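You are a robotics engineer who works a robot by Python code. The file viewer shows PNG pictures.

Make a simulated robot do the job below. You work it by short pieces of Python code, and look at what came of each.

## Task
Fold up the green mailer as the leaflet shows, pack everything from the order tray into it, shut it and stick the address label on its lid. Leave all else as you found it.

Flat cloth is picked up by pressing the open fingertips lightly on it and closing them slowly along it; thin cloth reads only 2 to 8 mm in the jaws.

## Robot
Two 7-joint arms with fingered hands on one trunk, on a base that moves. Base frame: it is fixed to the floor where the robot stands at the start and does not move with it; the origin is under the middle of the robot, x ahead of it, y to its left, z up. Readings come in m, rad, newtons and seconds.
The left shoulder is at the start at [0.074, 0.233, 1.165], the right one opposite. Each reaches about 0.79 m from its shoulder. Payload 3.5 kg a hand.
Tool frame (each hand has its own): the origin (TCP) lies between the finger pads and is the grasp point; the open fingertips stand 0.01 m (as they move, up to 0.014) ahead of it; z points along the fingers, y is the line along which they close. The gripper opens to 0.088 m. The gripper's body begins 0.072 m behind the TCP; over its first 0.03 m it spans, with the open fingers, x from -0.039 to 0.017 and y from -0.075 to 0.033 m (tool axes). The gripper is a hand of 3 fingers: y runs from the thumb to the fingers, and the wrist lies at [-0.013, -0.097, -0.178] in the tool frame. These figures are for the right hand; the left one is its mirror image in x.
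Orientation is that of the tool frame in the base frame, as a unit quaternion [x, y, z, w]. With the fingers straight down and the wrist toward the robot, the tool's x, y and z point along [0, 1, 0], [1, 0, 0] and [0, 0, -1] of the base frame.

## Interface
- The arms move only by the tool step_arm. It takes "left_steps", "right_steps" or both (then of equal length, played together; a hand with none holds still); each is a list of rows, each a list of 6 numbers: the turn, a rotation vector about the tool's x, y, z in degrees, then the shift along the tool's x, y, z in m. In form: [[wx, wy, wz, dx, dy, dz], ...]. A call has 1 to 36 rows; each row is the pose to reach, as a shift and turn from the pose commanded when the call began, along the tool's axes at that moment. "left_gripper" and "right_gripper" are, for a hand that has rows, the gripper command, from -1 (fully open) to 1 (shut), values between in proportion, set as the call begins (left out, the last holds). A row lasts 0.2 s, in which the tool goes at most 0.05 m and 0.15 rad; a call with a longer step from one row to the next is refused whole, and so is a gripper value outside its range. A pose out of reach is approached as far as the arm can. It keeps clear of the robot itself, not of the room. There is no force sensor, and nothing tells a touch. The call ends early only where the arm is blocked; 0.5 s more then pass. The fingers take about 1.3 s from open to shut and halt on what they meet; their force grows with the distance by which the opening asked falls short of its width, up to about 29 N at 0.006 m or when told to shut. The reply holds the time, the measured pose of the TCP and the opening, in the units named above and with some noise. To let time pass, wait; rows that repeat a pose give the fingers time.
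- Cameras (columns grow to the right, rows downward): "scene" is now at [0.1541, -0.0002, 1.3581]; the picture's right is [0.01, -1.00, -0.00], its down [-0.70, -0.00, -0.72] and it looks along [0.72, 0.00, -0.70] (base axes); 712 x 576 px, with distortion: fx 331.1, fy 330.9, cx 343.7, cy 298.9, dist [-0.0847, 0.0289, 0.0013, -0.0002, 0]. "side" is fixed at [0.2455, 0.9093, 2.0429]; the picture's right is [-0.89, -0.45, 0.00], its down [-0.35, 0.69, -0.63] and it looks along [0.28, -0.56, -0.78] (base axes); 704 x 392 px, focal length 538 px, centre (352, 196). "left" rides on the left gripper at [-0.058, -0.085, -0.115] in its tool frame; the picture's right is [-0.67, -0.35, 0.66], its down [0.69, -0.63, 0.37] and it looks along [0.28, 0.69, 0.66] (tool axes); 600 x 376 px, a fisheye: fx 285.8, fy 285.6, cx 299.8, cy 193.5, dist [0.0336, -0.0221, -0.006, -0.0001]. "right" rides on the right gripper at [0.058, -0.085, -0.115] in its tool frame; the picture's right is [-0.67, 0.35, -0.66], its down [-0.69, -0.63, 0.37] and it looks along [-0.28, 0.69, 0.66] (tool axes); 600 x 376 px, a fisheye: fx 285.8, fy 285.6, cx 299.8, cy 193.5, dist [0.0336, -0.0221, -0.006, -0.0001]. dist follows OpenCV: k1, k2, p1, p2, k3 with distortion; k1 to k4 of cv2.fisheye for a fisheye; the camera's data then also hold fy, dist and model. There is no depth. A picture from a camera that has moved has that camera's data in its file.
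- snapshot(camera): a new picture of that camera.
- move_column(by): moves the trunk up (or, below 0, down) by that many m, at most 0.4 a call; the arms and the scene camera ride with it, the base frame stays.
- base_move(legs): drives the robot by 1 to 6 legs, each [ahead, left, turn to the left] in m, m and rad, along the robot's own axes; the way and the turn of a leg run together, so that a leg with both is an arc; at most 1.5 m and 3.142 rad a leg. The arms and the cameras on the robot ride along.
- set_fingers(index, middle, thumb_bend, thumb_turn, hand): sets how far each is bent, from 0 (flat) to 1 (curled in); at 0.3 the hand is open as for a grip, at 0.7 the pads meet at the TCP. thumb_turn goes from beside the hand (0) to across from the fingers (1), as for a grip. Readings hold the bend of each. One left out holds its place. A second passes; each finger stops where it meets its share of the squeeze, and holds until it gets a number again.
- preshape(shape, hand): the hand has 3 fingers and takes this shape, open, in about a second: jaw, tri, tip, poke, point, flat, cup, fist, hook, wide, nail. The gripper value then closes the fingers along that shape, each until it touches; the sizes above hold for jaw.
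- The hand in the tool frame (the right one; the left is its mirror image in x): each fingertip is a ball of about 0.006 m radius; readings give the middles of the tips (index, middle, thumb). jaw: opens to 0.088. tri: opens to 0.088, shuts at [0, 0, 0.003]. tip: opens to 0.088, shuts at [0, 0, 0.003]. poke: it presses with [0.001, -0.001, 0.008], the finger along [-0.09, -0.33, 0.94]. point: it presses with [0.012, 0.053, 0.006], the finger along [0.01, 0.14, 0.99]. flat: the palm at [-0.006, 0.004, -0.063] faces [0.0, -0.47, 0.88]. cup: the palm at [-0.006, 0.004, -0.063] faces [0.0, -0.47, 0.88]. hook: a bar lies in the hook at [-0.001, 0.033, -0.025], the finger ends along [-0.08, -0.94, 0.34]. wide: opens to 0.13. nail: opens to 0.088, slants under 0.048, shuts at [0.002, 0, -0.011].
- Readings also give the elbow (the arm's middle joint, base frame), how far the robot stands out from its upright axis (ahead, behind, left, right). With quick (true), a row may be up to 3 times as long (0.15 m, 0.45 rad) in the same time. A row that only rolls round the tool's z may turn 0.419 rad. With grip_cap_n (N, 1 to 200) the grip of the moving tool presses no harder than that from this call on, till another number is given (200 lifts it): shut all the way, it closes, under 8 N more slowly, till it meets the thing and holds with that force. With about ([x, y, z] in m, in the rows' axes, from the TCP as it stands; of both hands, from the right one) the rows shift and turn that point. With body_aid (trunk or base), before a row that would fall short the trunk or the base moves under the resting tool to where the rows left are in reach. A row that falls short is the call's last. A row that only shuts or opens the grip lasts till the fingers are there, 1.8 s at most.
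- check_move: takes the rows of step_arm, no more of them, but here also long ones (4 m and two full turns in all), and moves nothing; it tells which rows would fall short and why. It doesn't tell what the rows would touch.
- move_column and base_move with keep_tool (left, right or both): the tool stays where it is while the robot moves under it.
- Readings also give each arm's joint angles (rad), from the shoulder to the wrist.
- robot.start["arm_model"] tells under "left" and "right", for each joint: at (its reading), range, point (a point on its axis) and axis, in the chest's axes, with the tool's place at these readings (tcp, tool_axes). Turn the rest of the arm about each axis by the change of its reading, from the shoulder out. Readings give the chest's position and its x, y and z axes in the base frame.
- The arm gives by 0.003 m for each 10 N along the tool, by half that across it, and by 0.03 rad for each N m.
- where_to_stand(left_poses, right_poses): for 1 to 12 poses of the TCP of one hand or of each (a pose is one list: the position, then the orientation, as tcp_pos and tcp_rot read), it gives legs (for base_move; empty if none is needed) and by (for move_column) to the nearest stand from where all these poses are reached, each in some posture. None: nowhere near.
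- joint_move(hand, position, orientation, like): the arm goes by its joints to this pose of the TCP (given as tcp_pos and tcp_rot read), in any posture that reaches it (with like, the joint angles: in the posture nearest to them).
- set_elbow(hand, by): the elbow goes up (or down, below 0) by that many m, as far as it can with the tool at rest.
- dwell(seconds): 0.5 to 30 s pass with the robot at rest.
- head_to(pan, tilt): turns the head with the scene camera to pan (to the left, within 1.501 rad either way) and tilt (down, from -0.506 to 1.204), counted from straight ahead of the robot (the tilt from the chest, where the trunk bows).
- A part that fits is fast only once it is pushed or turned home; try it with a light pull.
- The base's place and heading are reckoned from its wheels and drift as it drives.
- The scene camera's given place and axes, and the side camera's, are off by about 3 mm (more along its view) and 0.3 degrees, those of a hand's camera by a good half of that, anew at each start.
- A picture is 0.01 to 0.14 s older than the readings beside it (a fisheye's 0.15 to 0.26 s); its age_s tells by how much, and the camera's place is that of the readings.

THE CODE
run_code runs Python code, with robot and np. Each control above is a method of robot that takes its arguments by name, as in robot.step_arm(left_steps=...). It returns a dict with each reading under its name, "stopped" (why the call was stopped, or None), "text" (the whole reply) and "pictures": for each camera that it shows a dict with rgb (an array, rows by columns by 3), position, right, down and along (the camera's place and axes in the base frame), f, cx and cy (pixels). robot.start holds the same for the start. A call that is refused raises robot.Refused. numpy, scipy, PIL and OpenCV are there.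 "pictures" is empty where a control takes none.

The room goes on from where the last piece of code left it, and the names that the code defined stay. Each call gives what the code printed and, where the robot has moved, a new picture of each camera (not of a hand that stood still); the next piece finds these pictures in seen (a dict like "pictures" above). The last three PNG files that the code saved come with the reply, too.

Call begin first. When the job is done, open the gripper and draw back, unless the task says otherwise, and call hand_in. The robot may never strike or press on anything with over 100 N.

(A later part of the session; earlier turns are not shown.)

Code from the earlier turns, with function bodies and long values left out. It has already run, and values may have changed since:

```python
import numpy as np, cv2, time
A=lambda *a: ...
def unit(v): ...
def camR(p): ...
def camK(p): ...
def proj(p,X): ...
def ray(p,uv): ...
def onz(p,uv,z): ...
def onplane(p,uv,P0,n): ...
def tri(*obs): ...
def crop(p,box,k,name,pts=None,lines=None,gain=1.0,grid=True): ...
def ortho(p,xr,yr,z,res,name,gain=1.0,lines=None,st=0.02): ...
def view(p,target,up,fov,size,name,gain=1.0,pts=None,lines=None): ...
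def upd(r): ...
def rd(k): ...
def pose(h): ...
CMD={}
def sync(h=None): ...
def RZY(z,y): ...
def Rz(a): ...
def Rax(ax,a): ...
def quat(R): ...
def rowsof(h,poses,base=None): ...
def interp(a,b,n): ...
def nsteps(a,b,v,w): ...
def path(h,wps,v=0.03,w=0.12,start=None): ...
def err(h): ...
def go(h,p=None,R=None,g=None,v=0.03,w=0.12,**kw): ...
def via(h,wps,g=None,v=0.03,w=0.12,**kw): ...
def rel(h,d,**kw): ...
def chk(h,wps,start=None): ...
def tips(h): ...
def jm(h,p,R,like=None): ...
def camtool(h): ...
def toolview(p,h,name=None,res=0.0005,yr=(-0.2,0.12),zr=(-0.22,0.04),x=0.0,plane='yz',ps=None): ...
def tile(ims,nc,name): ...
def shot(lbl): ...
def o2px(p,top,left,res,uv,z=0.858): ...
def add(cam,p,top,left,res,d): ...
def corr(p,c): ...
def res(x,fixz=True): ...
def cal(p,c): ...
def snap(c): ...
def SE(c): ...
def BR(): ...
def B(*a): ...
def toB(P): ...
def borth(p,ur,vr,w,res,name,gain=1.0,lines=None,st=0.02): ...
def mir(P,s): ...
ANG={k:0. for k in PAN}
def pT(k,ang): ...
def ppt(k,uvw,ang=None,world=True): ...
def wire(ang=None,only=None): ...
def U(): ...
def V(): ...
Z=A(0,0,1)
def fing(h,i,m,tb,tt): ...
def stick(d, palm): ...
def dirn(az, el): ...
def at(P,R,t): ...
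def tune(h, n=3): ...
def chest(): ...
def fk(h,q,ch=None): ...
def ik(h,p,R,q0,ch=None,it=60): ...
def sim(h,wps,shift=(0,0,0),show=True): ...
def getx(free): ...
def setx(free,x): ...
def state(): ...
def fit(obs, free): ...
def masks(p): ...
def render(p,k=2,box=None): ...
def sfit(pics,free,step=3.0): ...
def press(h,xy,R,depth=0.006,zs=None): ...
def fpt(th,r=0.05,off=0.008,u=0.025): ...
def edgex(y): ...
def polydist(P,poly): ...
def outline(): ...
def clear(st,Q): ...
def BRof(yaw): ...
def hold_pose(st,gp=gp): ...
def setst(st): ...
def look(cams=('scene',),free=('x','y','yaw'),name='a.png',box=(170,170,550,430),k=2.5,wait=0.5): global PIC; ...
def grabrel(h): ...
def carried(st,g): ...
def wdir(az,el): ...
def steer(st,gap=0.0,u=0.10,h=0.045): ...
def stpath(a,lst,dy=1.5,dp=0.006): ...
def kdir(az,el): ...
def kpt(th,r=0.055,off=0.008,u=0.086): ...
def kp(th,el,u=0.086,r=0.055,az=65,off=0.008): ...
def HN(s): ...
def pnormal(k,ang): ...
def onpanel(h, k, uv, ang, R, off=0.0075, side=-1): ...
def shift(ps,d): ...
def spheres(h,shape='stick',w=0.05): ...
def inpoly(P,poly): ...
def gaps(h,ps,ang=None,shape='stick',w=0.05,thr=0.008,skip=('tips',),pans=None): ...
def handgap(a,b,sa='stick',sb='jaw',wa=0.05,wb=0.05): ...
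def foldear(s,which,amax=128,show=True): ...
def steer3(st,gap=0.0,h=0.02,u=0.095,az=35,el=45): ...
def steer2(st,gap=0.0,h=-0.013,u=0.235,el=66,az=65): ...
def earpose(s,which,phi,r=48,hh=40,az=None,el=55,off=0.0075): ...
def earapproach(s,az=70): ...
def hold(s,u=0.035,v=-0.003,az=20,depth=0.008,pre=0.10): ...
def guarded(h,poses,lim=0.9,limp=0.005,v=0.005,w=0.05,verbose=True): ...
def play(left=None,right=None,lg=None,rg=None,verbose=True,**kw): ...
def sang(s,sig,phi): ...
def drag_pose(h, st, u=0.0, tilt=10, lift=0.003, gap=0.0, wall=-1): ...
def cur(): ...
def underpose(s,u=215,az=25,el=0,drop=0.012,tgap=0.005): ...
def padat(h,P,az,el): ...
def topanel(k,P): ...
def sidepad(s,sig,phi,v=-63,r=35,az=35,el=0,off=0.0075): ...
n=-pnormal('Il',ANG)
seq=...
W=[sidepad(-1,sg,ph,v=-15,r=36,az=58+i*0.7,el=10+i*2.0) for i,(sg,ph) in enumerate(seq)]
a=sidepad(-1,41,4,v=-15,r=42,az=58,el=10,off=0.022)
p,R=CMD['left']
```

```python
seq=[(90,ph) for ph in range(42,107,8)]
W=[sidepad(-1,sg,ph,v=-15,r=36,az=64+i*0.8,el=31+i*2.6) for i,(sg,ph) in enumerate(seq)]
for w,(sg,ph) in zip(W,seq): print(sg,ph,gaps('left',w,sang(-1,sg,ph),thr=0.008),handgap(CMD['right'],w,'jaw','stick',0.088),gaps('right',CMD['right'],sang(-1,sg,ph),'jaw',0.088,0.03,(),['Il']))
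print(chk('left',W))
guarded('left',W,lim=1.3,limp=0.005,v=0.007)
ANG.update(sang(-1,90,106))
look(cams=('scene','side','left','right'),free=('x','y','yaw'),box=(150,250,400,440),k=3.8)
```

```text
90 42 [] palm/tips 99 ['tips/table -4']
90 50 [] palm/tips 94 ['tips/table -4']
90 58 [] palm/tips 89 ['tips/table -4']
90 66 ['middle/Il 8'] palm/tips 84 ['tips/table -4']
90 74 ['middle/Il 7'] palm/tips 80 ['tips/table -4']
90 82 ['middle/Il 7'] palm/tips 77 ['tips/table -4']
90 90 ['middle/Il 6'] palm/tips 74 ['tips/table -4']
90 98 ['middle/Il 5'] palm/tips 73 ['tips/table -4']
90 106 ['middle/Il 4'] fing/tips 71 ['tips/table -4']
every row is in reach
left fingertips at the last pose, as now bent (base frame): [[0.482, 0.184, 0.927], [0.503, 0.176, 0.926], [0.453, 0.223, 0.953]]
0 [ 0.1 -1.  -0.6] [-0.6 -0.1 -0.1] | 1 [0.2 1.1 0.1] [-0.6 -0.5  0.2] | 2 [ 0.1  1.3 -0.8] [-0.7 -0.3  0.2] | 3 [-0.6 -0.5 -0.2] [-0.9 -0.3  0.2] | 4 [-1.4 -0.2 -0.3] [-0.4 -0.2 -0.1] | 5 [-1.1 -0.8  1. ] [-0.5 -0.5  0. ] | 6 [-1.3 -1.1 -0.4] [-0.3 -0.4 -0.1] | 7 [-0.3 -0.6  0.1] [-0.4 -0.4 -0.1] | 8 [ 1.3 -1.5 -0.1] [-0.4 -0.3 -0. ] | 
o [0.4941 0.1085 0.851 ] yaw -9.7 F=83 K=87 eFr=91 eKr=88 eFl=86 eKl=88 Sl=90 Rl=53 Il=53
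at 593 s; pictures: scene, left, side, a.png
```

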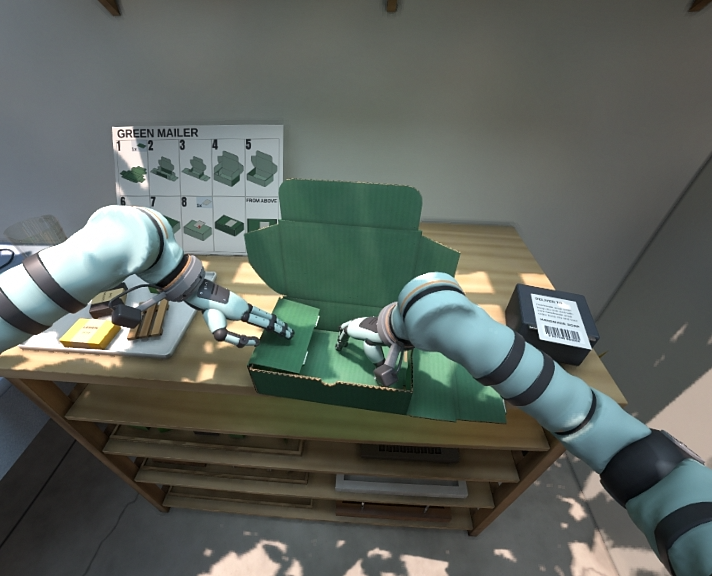

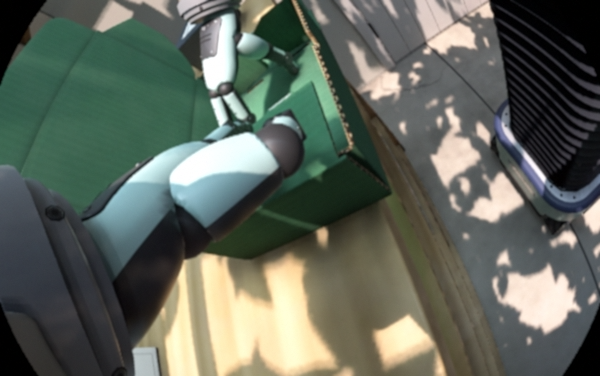

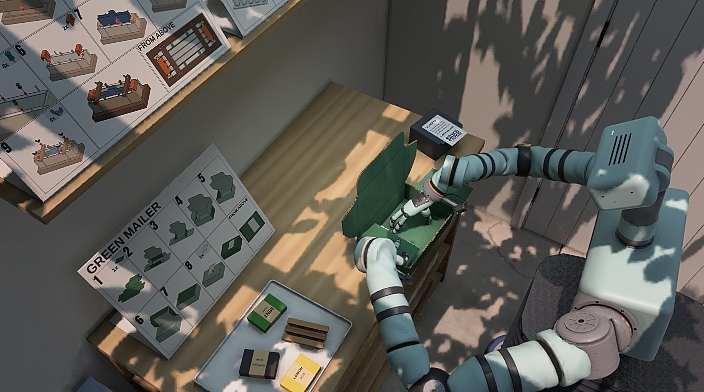

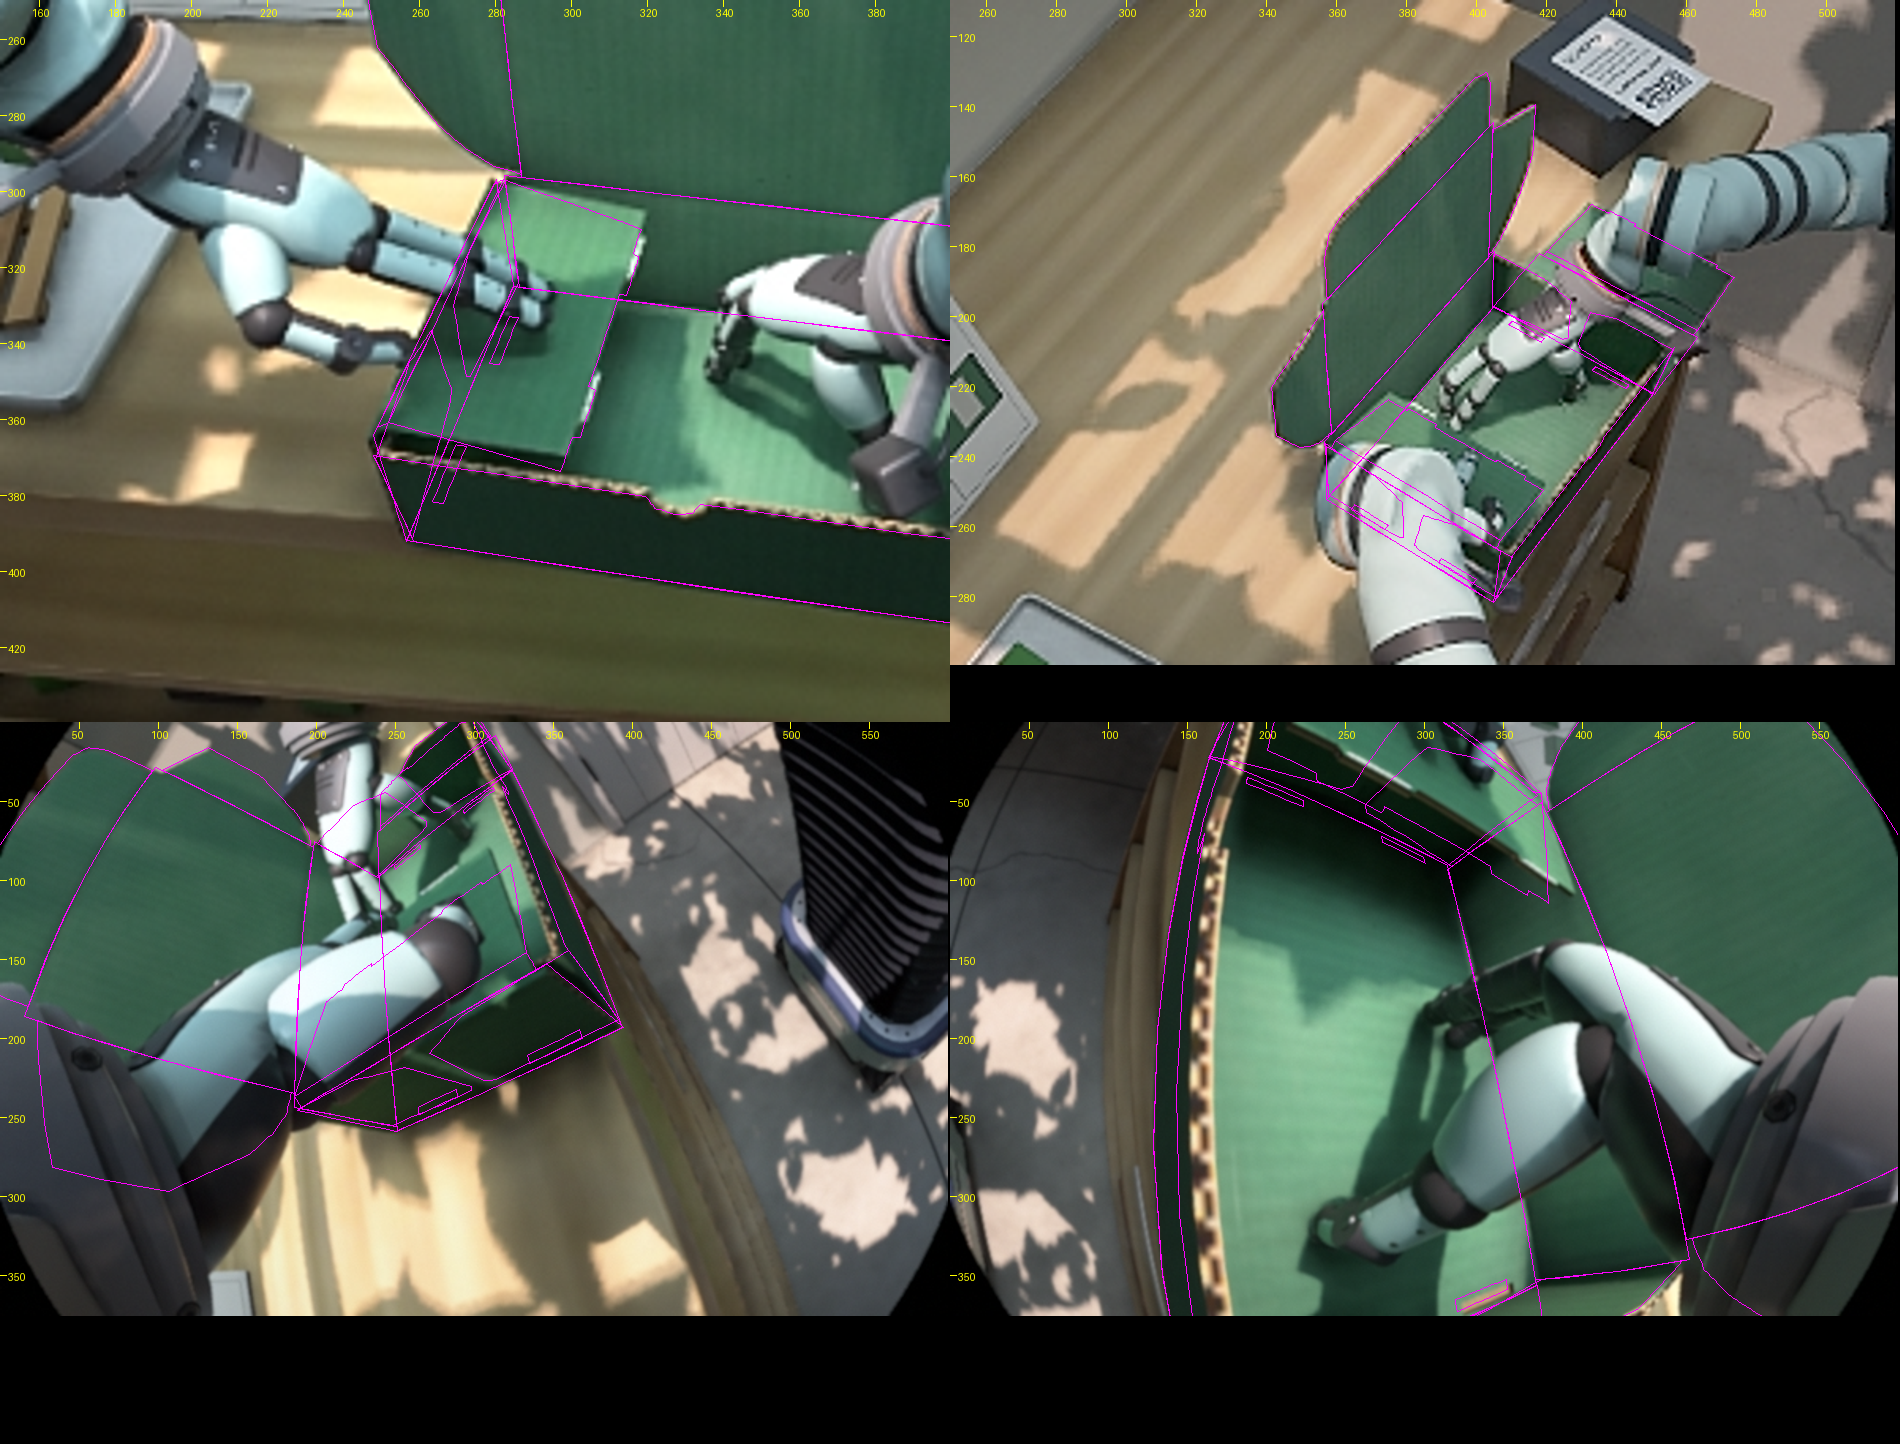

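```python
seq=[(90,90),(86,80),(78,70),(70,62),(62,56)]
W=[sidepad(-1,sg,ph,v=-15,r=36,az=68,el=48) for sg,ph in seq]+[sidepad(-1,62,56,v=-15,r=36,az=68,el=48,off=0.045)]
via('left',W,v=0.008)
upd(robot.preshape(shape='jaw',hand='left')); 
ANG.update(sang(-1,64,62))
look(cams=('scene','side','left','right'),free=('x','y','yaw','Sl','Il'),box=(150,250,400,440),k=3.8)
def rollpose(s,sig,phi,dT=33,r=35,v=-10,offT=0.0085,offF=0.0070,emax=45,w=None):
    k='r' if s>0 else 'l'; a=sang(s,sig,phi)
    T=ppt('S'+k,(s*(186-dT),v),a)-pnormal('S'+k,a)*offT
    F=ppt('I'+k,(s*(192.5+r),v),a)-pnormal('I'+k,a)*offF
    inn=-s*U(); d=F-T; e=np.degrees(np.arctan2(d[2],d@inn)); L=np.linalg.norm(d)
    if w is not None: L=w+0.012
    e=min(e,emax); y=inn*np.cos(np.radians(e))+Z*np.sin(np.radians(e)); z=inn*np.sin(np.radians(e))-Z*np.cos(np.radians(e))
    return (F-y*L/2-z*0.003,RZY(z,y)),L-0.012,e
gw=lambda w: float(np.clip(1-w/0.044,-1,1))
for ph in range(90,181,10):
    ps,w,e=rollpose(-1,90,ph); print(ph,round(w,4),round(e),gaps('left',ps,sang(-1,90,ph),'jaw',w,0.008),handgap(CMD['right'],ps,'jaw','jaw',0.088,w))
W=[rollpose(-1,64,62,w=0.053,offF=0.03)[0],rollpose(-1,90,90)[0],rollpose(-1,90,135)[0],rollpose(-1,90,180)[0]]
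print(chk('left',W)); sim('left',W)
```

```text
left at [0.4916 0.3648 0.9591] err mm [0.6 0.4 0.4] deg [-0.2 -0.1 -0.2] w 0.0401
o [0.4943 0.1073 0.851 ] yaw -9.7 F=83 K=87 eFr=91 eKr=88 eFl=86 eKl=88 Sl=71 Rl=31 Il=35
90 0.0536 43 [] palm/tips 75
100 0.0501 38 [] fing/tips 73
110 0.0463 33 ['thumb/eFl 7'] palm/fing 71
120 0.042 27 ['thumb/eFl 7'] palm/fing 70
130 0.0373 22 ['thumb/eFl 6'] fing/fing 70
140 0.0324 17 ['thumb/eFl 6', 'thumb/Sl 7'] fing/fing 70
150 0.0271 12 ['thumb/eFl 5', 'thumb/Sl 7'] fing/fing 71
160 0.0216 6 ['thumb/eFl 4', 'thumb/Sl 6'] fing/fing 71
170 0.0159 1 ['thumb/eFl 4', 'thumb/Sl 5'] fing/fing 71
180 0.0101 -5 ['thumb/eFl 3', 'thumb/Sl 5', 'thumb/Rl 6'] fing/fing 72
every row is in reach
left fingertips at the last pose, as now bent (base frame): [[0.49, 0.174, 0.882], [0.503, 0.17, 0.881], [0.511, 0.269, 0.893]]
 q [ 1.04  0.66 -0.14  1.02  2.84 -2.1  -0.61] miss 0.000 margin 0.02 elbow [0.28 0.47 0.95]
 q [ 0.97  0.46 -0.06  1.17  2.55 -2.01 -0.59] miss 0.000 margin 0.31 elbow [0.27 0.43 0.91]
 q [ 1.04  0.54 -0.22  1.3   2.32 -2.02 -0.43] miss 0.000 margin 0.54 elbow [0.28 0.44 0.93]
 q [ 1.17  0.59 -0.44  1.39  2.16 -2.13 -0.22] miss 0.000 margin 0.70 elbow [0.3  0.44 0.97]
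at 602 s; pictures: scene, left, side, a.png
```

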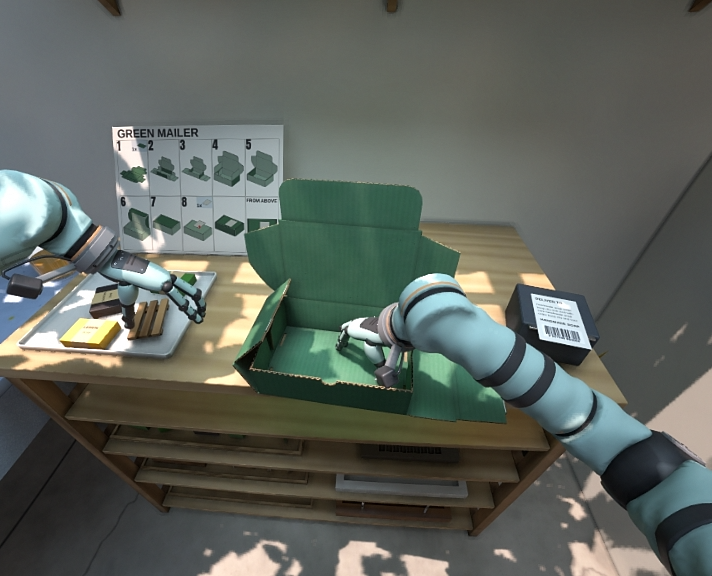

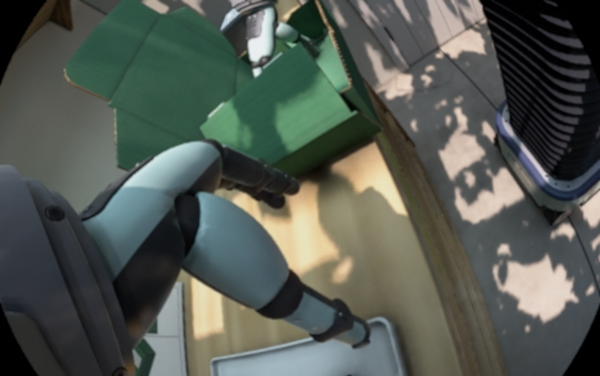

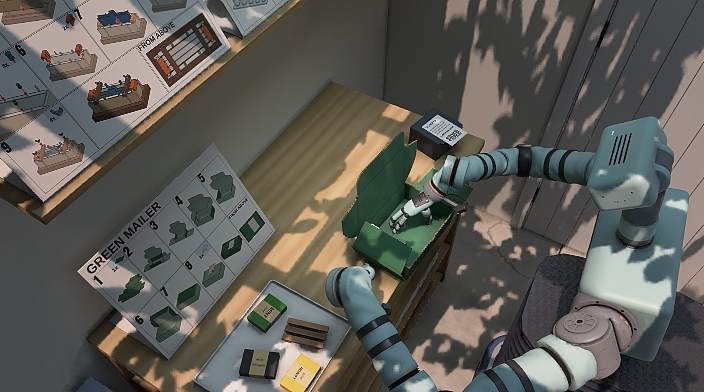

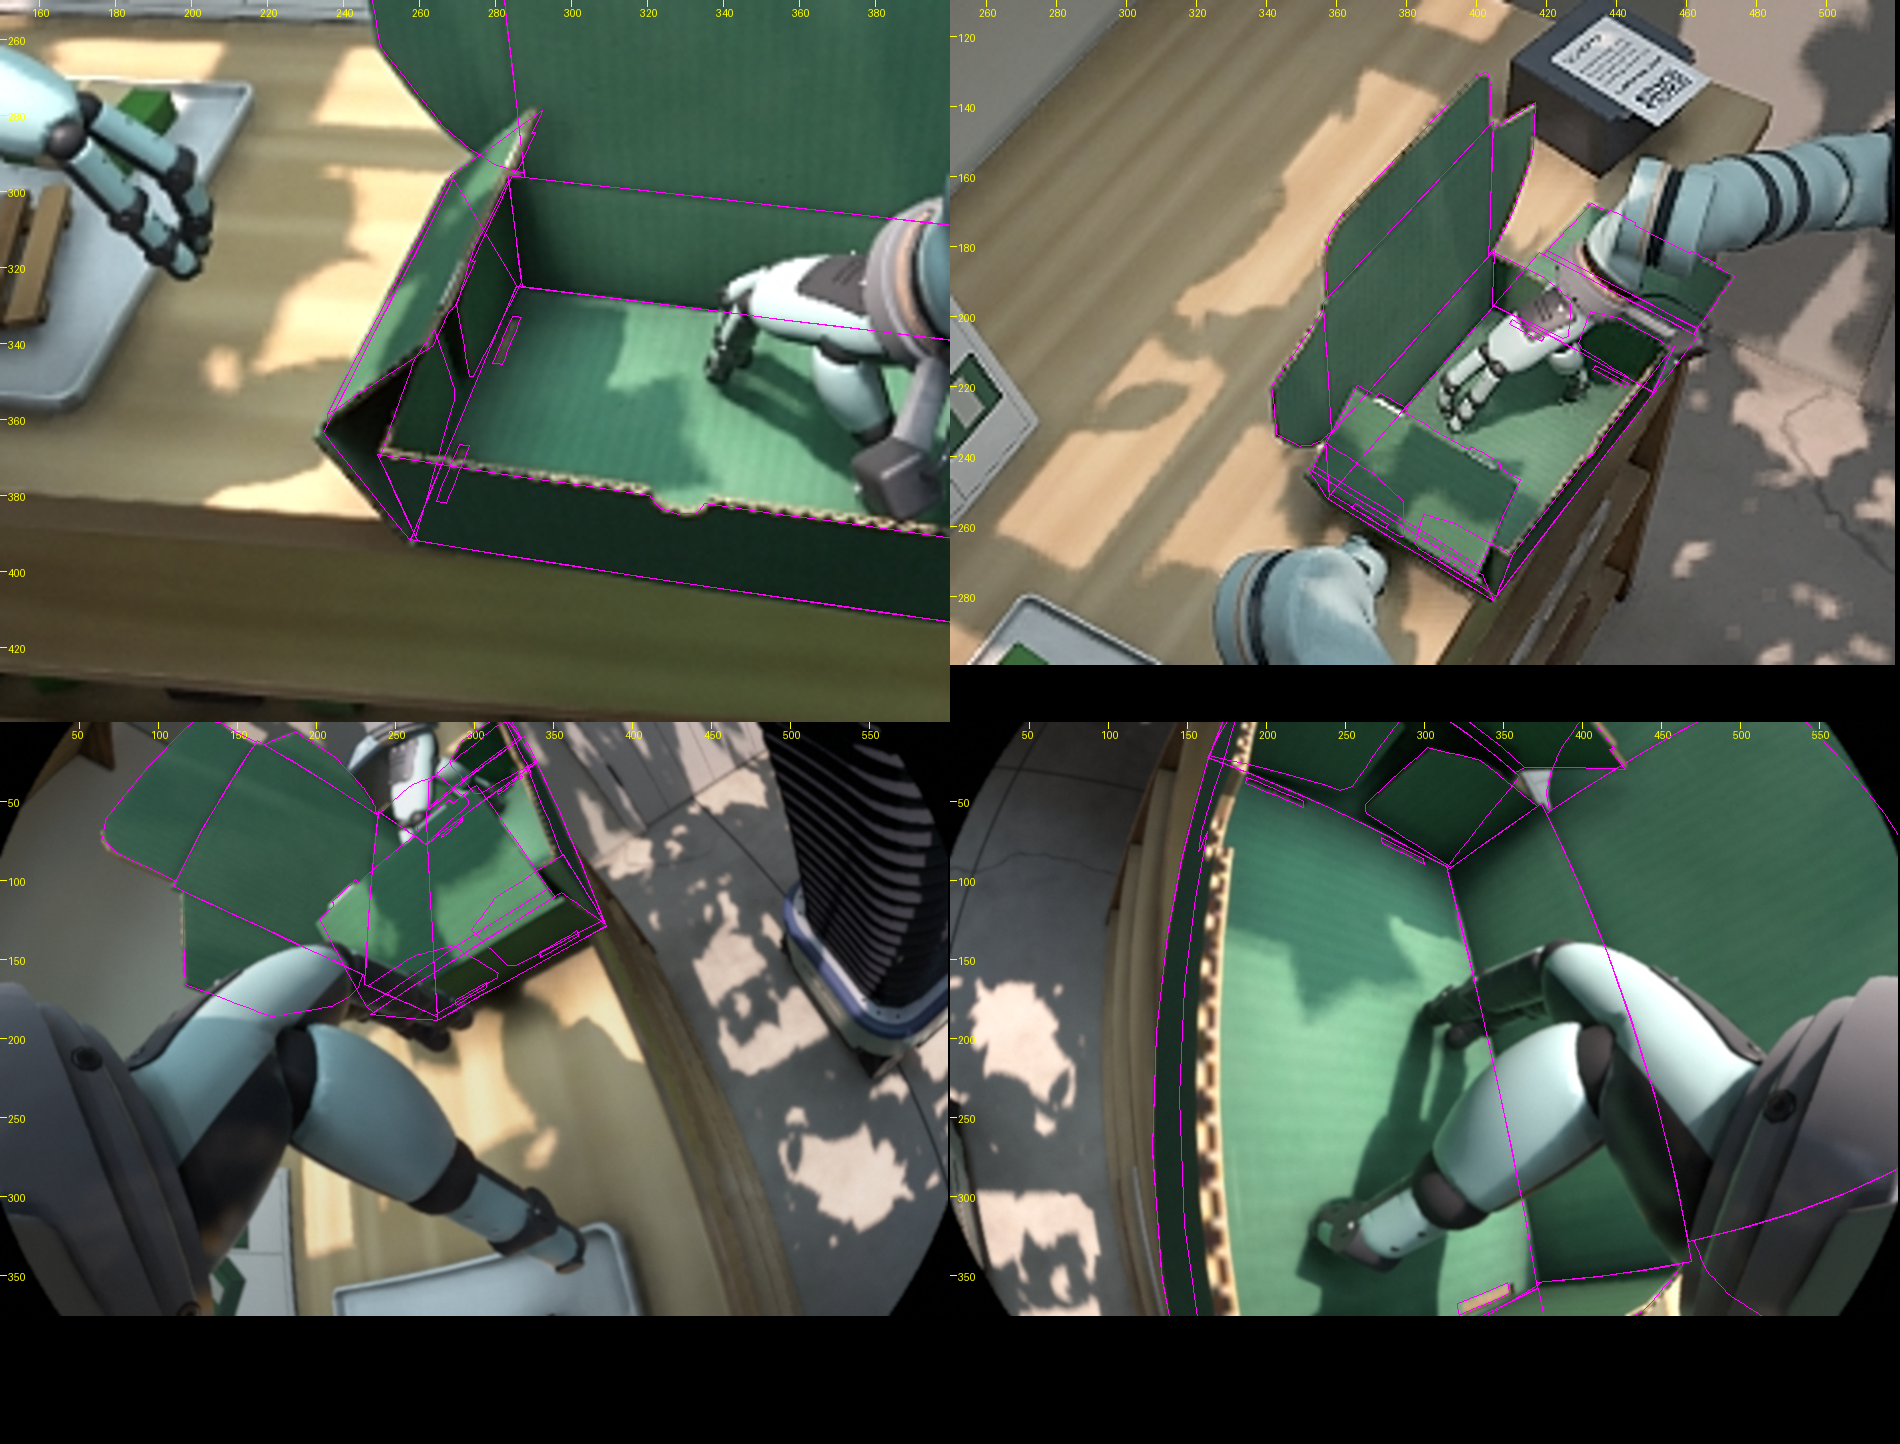

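```python
w0=0.0536
a=rollpose(-1,71,66,w=w0,offF=0.03,emax=43)[0]
seq=[(71,66),(76,70),(81,75),(85,80),(88,85),(90,90)]
W=[rollpose(-1,sg,ph,w=w0,emax=43)[0] for sg,ph in seq]
for ps in path('left',[a],v=0.02): print(gaps('left',ps,shape='jaw',w=0.07,thr=0.012,skip=()),end='')
go('left',*a,g=gw(w0),v=0.02,w=0.1)
tune('left',2)
guarded('left',W,lim=1.3,v=0.006)
ANG.update(sang(-1,90,90))
print(rd('left_grip_width'),toB(tips('left')))
look(cams=('scene','side','left','right'),free=(),box=(150,250,400,440),k=3.8)
```

```text
[][][][][][][][]left at [0.5114 0.2645 0.9499] err mm [ 0.4 -0.4  0.8] deg [-0.3 -0.1 -0.2] w 0.0543
tune left [-0.5  1.4  0.6] [-0.26 -0.19 -0.13]
0 [ 0.4 -1.9 -0.4] [-0.3 -0.1 -0.2] | 1 [-2.  -1.9 -0.7] [ 0.1 -0.1 -0.2] | 2 [ 0.4 -1.6 -1.6] [ 0.1 -0.1 -0.2] | 3 [ 0.1 -2.7 -1. ] [ 0.1 -0.1 -0. ] | 4 [-0.9 -1.6 -2. ] [ 0.1 -0.1 -0. ] | 5 [ 0.3 -2.9 -0.7] [-0.  -0.1 -0. ] | 
0.0556 [[-0.0728 -0.0146  0.0809]
 [-0.0744 -0.0002  0.0806]
 [-0.1223 -0.0097  0.0357]]
at 614 s; pictures: scene, left, side, a.png
```

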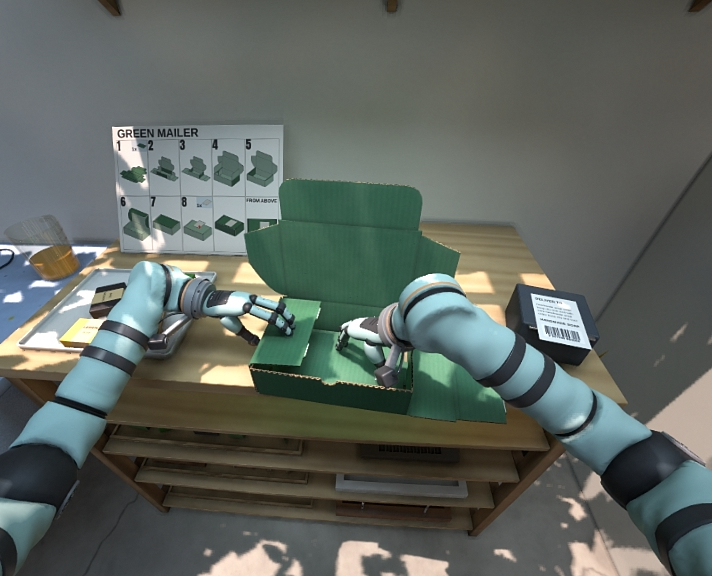

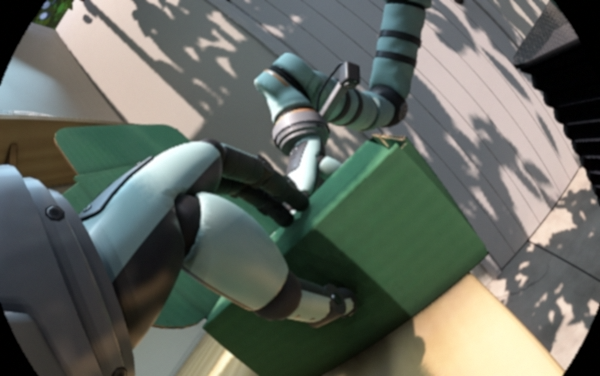

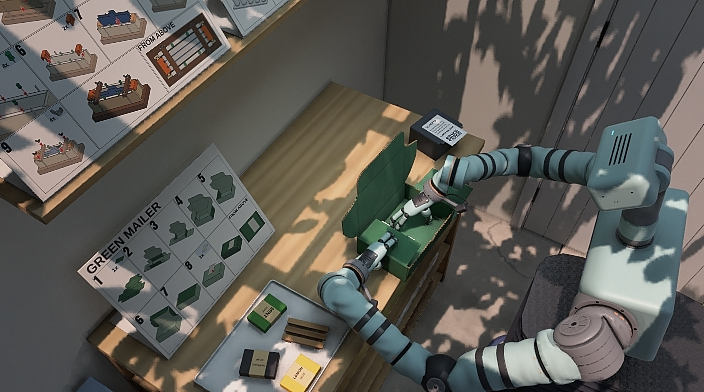

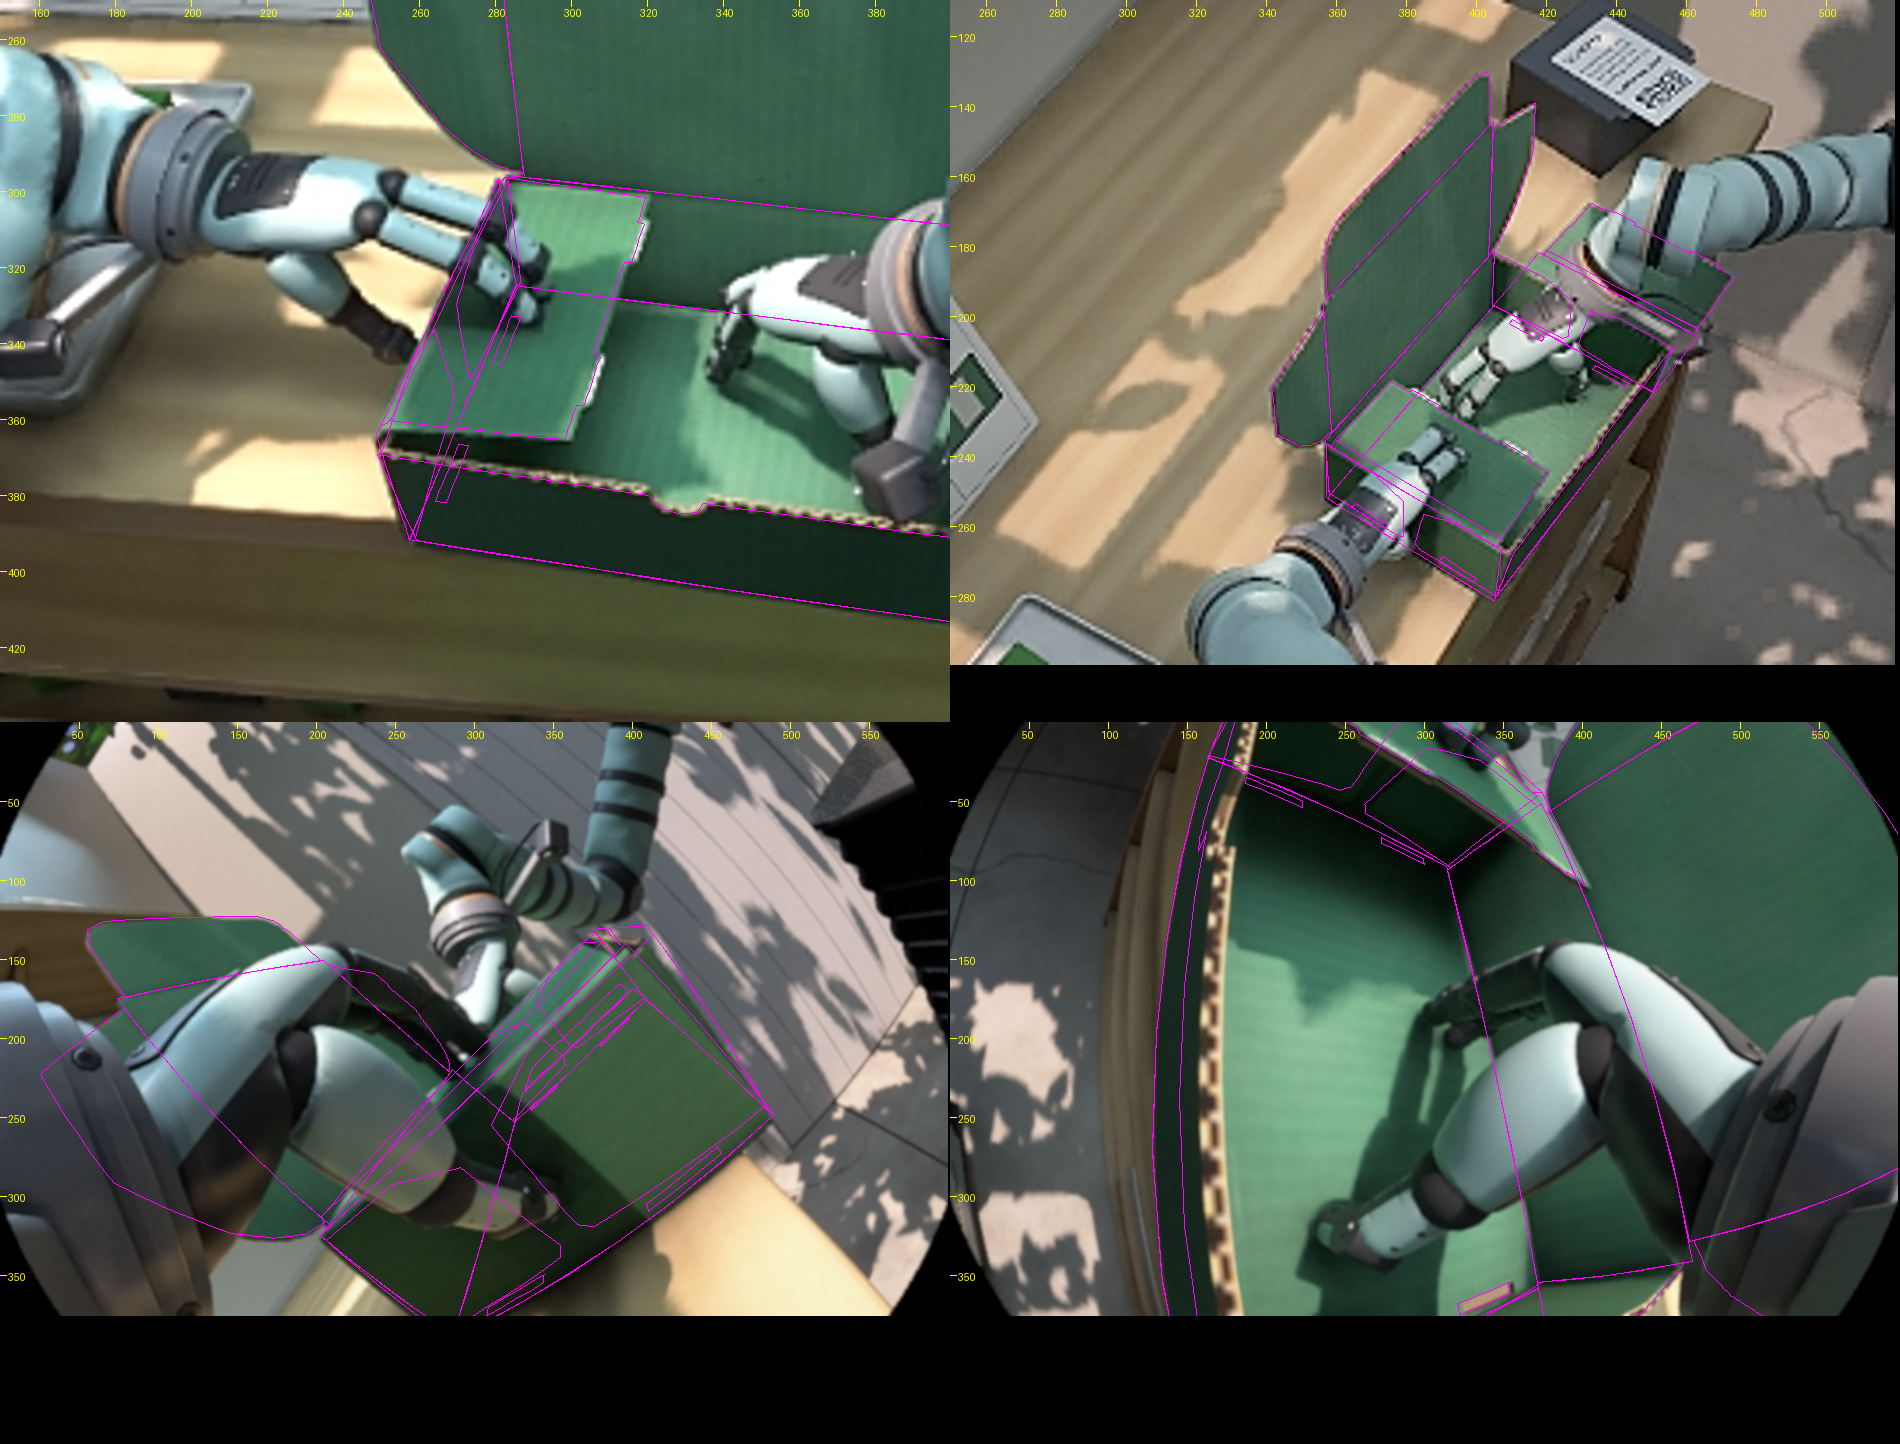

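```python
def roll(s,phis,comp=(0,0,0),lim=1.5):
    h=HN(s)
    for ph in phis:
        ps,w,e=rollpose(s,90,ph)
        ok=go(h,ps[0]+A(comp),ps[1],g=gw(w),v=0.006,w=0.06,verbose=False); e=err(h)
        print(ph,'w %.4f/%.4f'%(rd(h+'_grip_width'),w),(e[0]*1000).round(1),e[1].round(1),(toB(tips(h))[[0,2]]*1000).round(1).tolist())
        ANG.update(sang(s,90,ph))
        if not ok or np.linalg.norm(e[1])>lim or np.linalg.norm(e[0])>0.007: print('GUARD'); return False
    return True
roll(-1,range(100,161,10),comp=-U()*0.0015)
look(cams=('scene','side','left','right'),free=(),box=(150,250,400,440),k=3.8)
```

```text
100 w 0.0441/0.0501 [-0.1 -2.  -0.3] [ 0.1 -0.2 -0.1] [[-77.8, -14.8, 72.4], [-122.0, -9.4, 39.3]]
110 w 0.0454/0.0463 [ 0.2 -2.8  0.7] [-0.2  0.1 -0.2] [[-74.7, -14.2, 69.2], [-123.5, -9.3, 37.9]]
120 w 0.0425/0.0420 [-0.5 -1.2  0.5] [-0.3  0.1  0.1] [[-77.4, -14.9, 63.0], [-125.2, -9.9, 36.9]]
130 w 0.0353/0.0373 [-0.8 -1.7 -0.3] [-0.1 -0.1 -0. ] [[-79.1, -14.6, 54.9], [-122.2, -10.7, 38.1]]
140 w 0.0330/0.0324 [ 0.1 -2.  -0.6] [ 0.3 -0.1  0. ] [[-81.6, -13.9, 48.4], [-122.6, -9.1, 37.9]]
150 w 0.0313/0.0271 [-1.1 -2.   1.1] [-0.1  0.  -0.4] [[-84.2, -16.1, 46.4], [-122.8, -10.4, 39.4]]
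160 w 0.0266/0.0216 [-0.4 -2.7  0.7] [-0.   0.  -0.1] [[-86.5, -14.8, 41.3], [-122.6, -10.6, 38.7]]
at 623 s; pictures: scene, left, side, a.png
```

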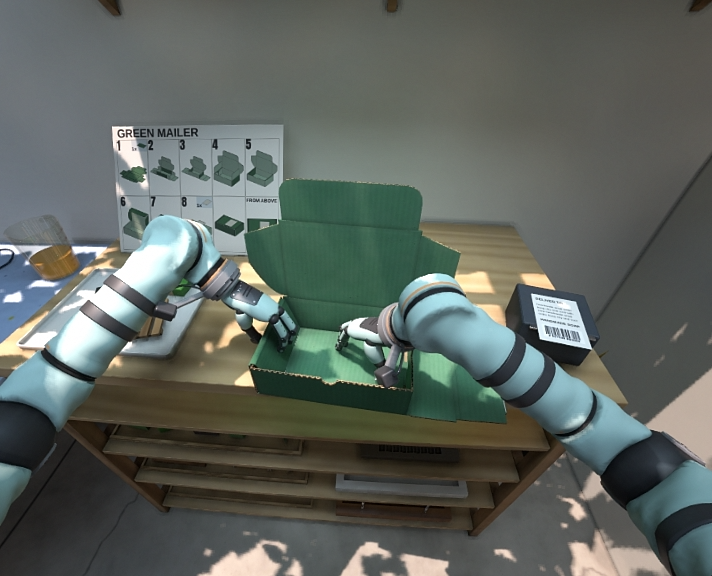

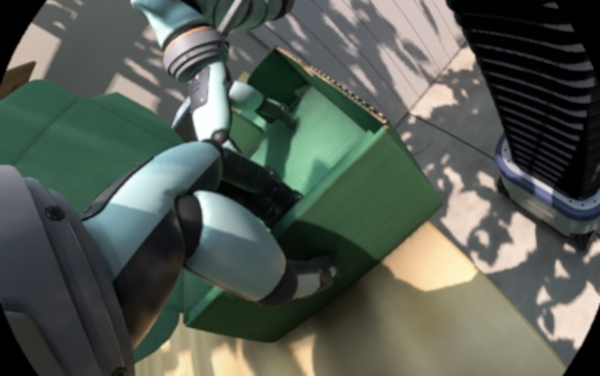

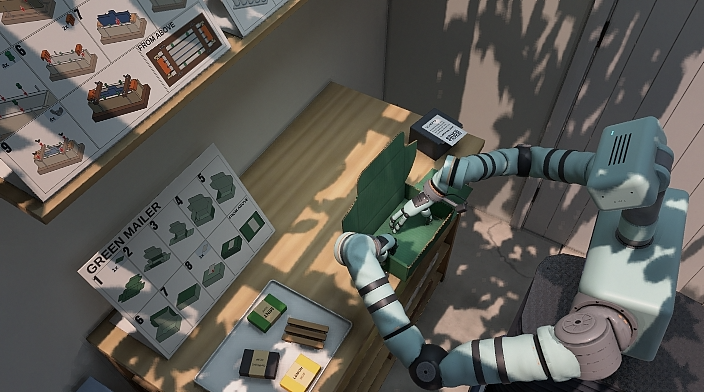

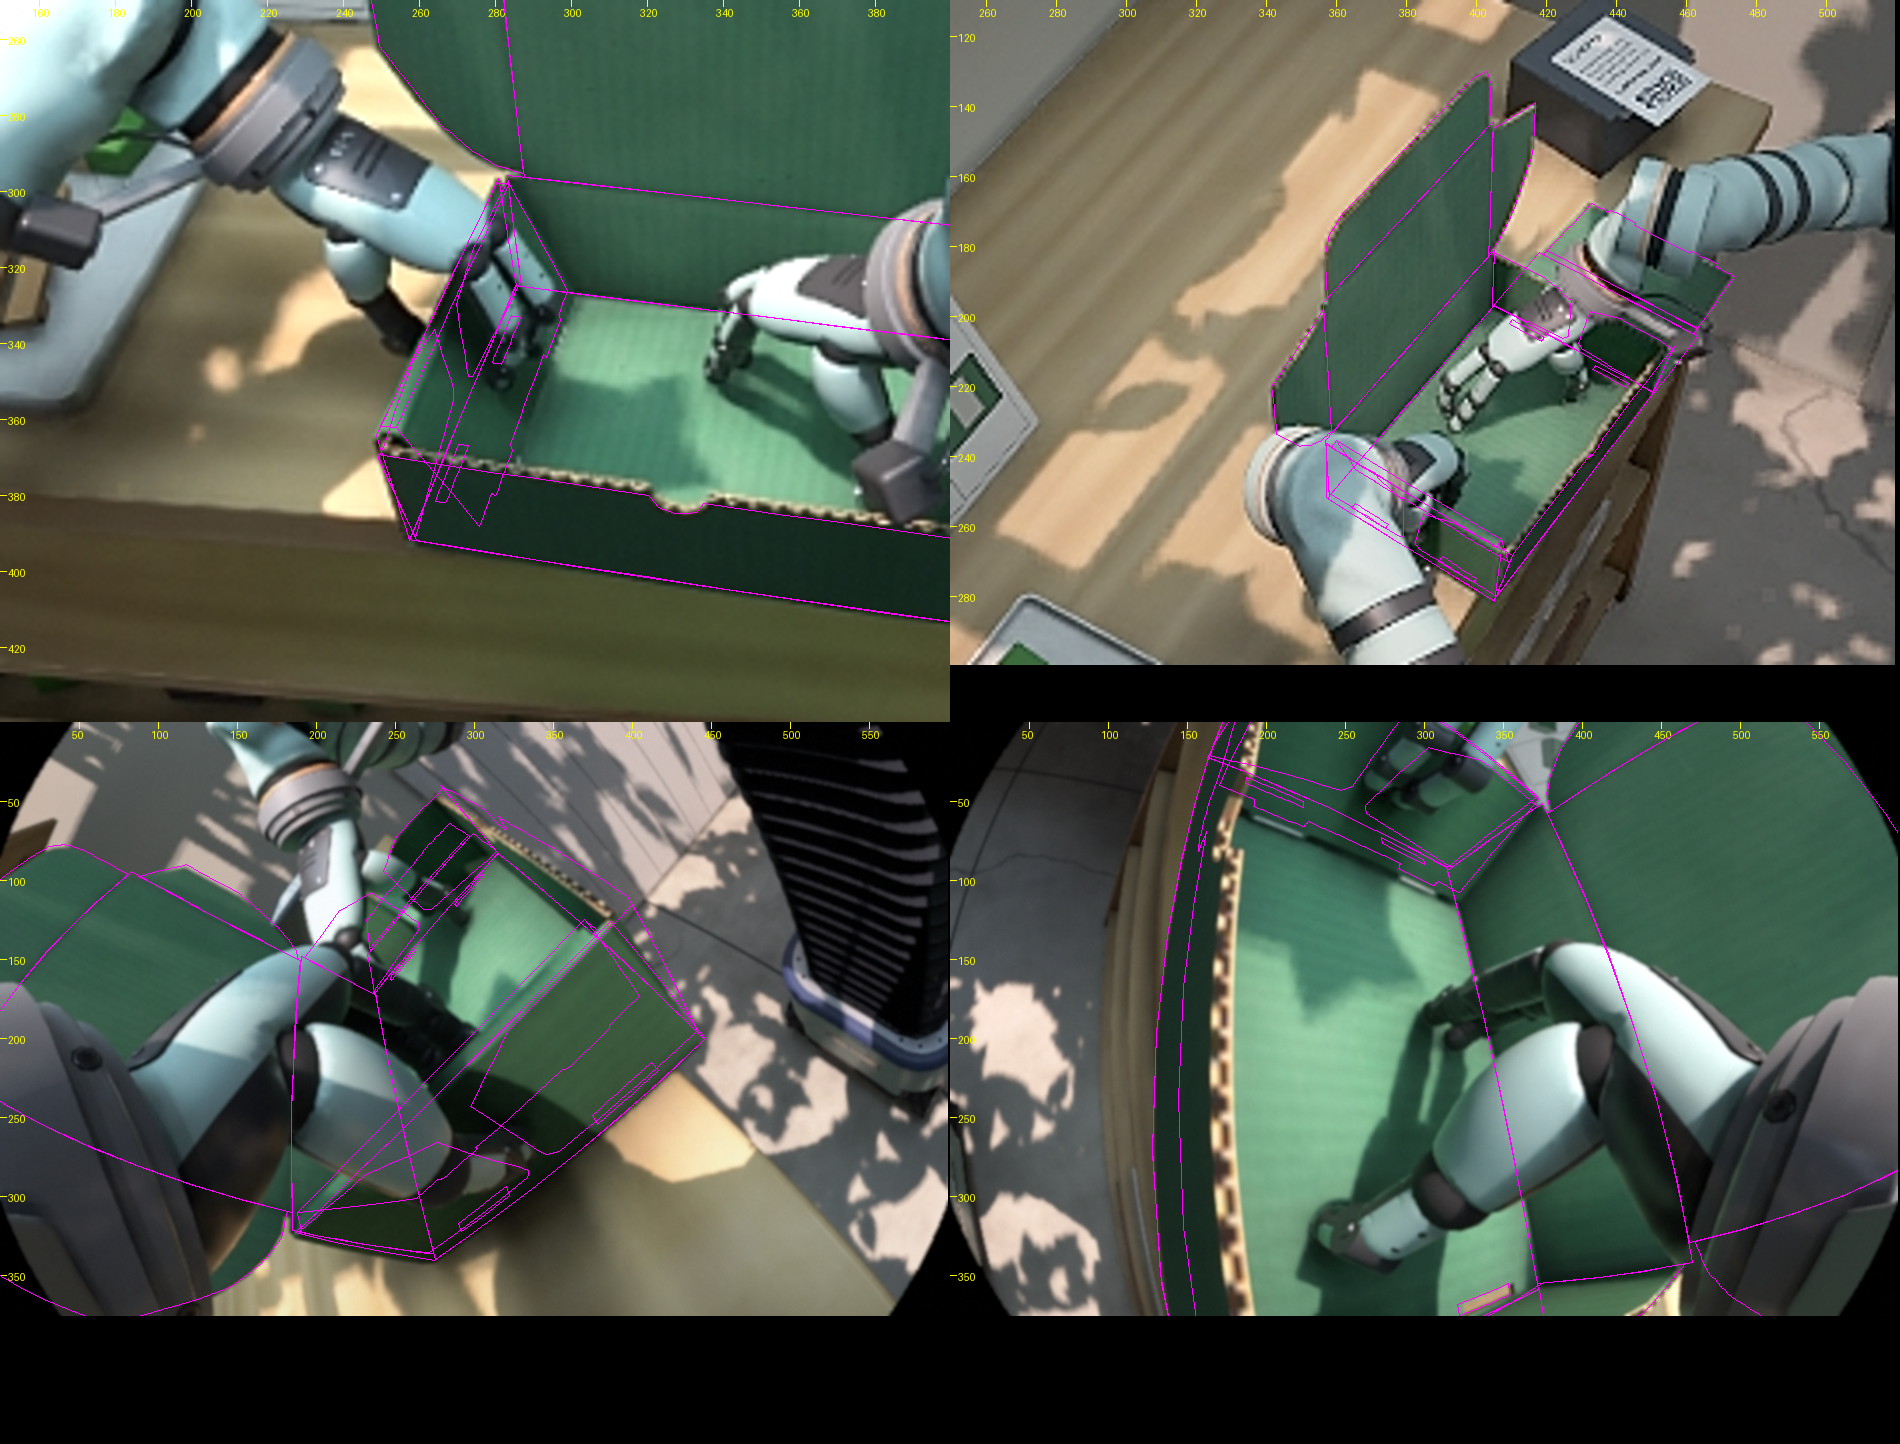

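```python
ims=[crop(PIC['right'],(160,0,400,140),5,None,gain=1.8),crop(PIC['scene'],(230,280,330,400),6,None,gain=1.6)]
tile(ims,1,'a.png'); print(rd('left_bend'),rd('left_grip_width'))
```

```text
[0.6, 0.6, 0.6, 1.0] 0.0234
at 623 s; pictures: a.png
```

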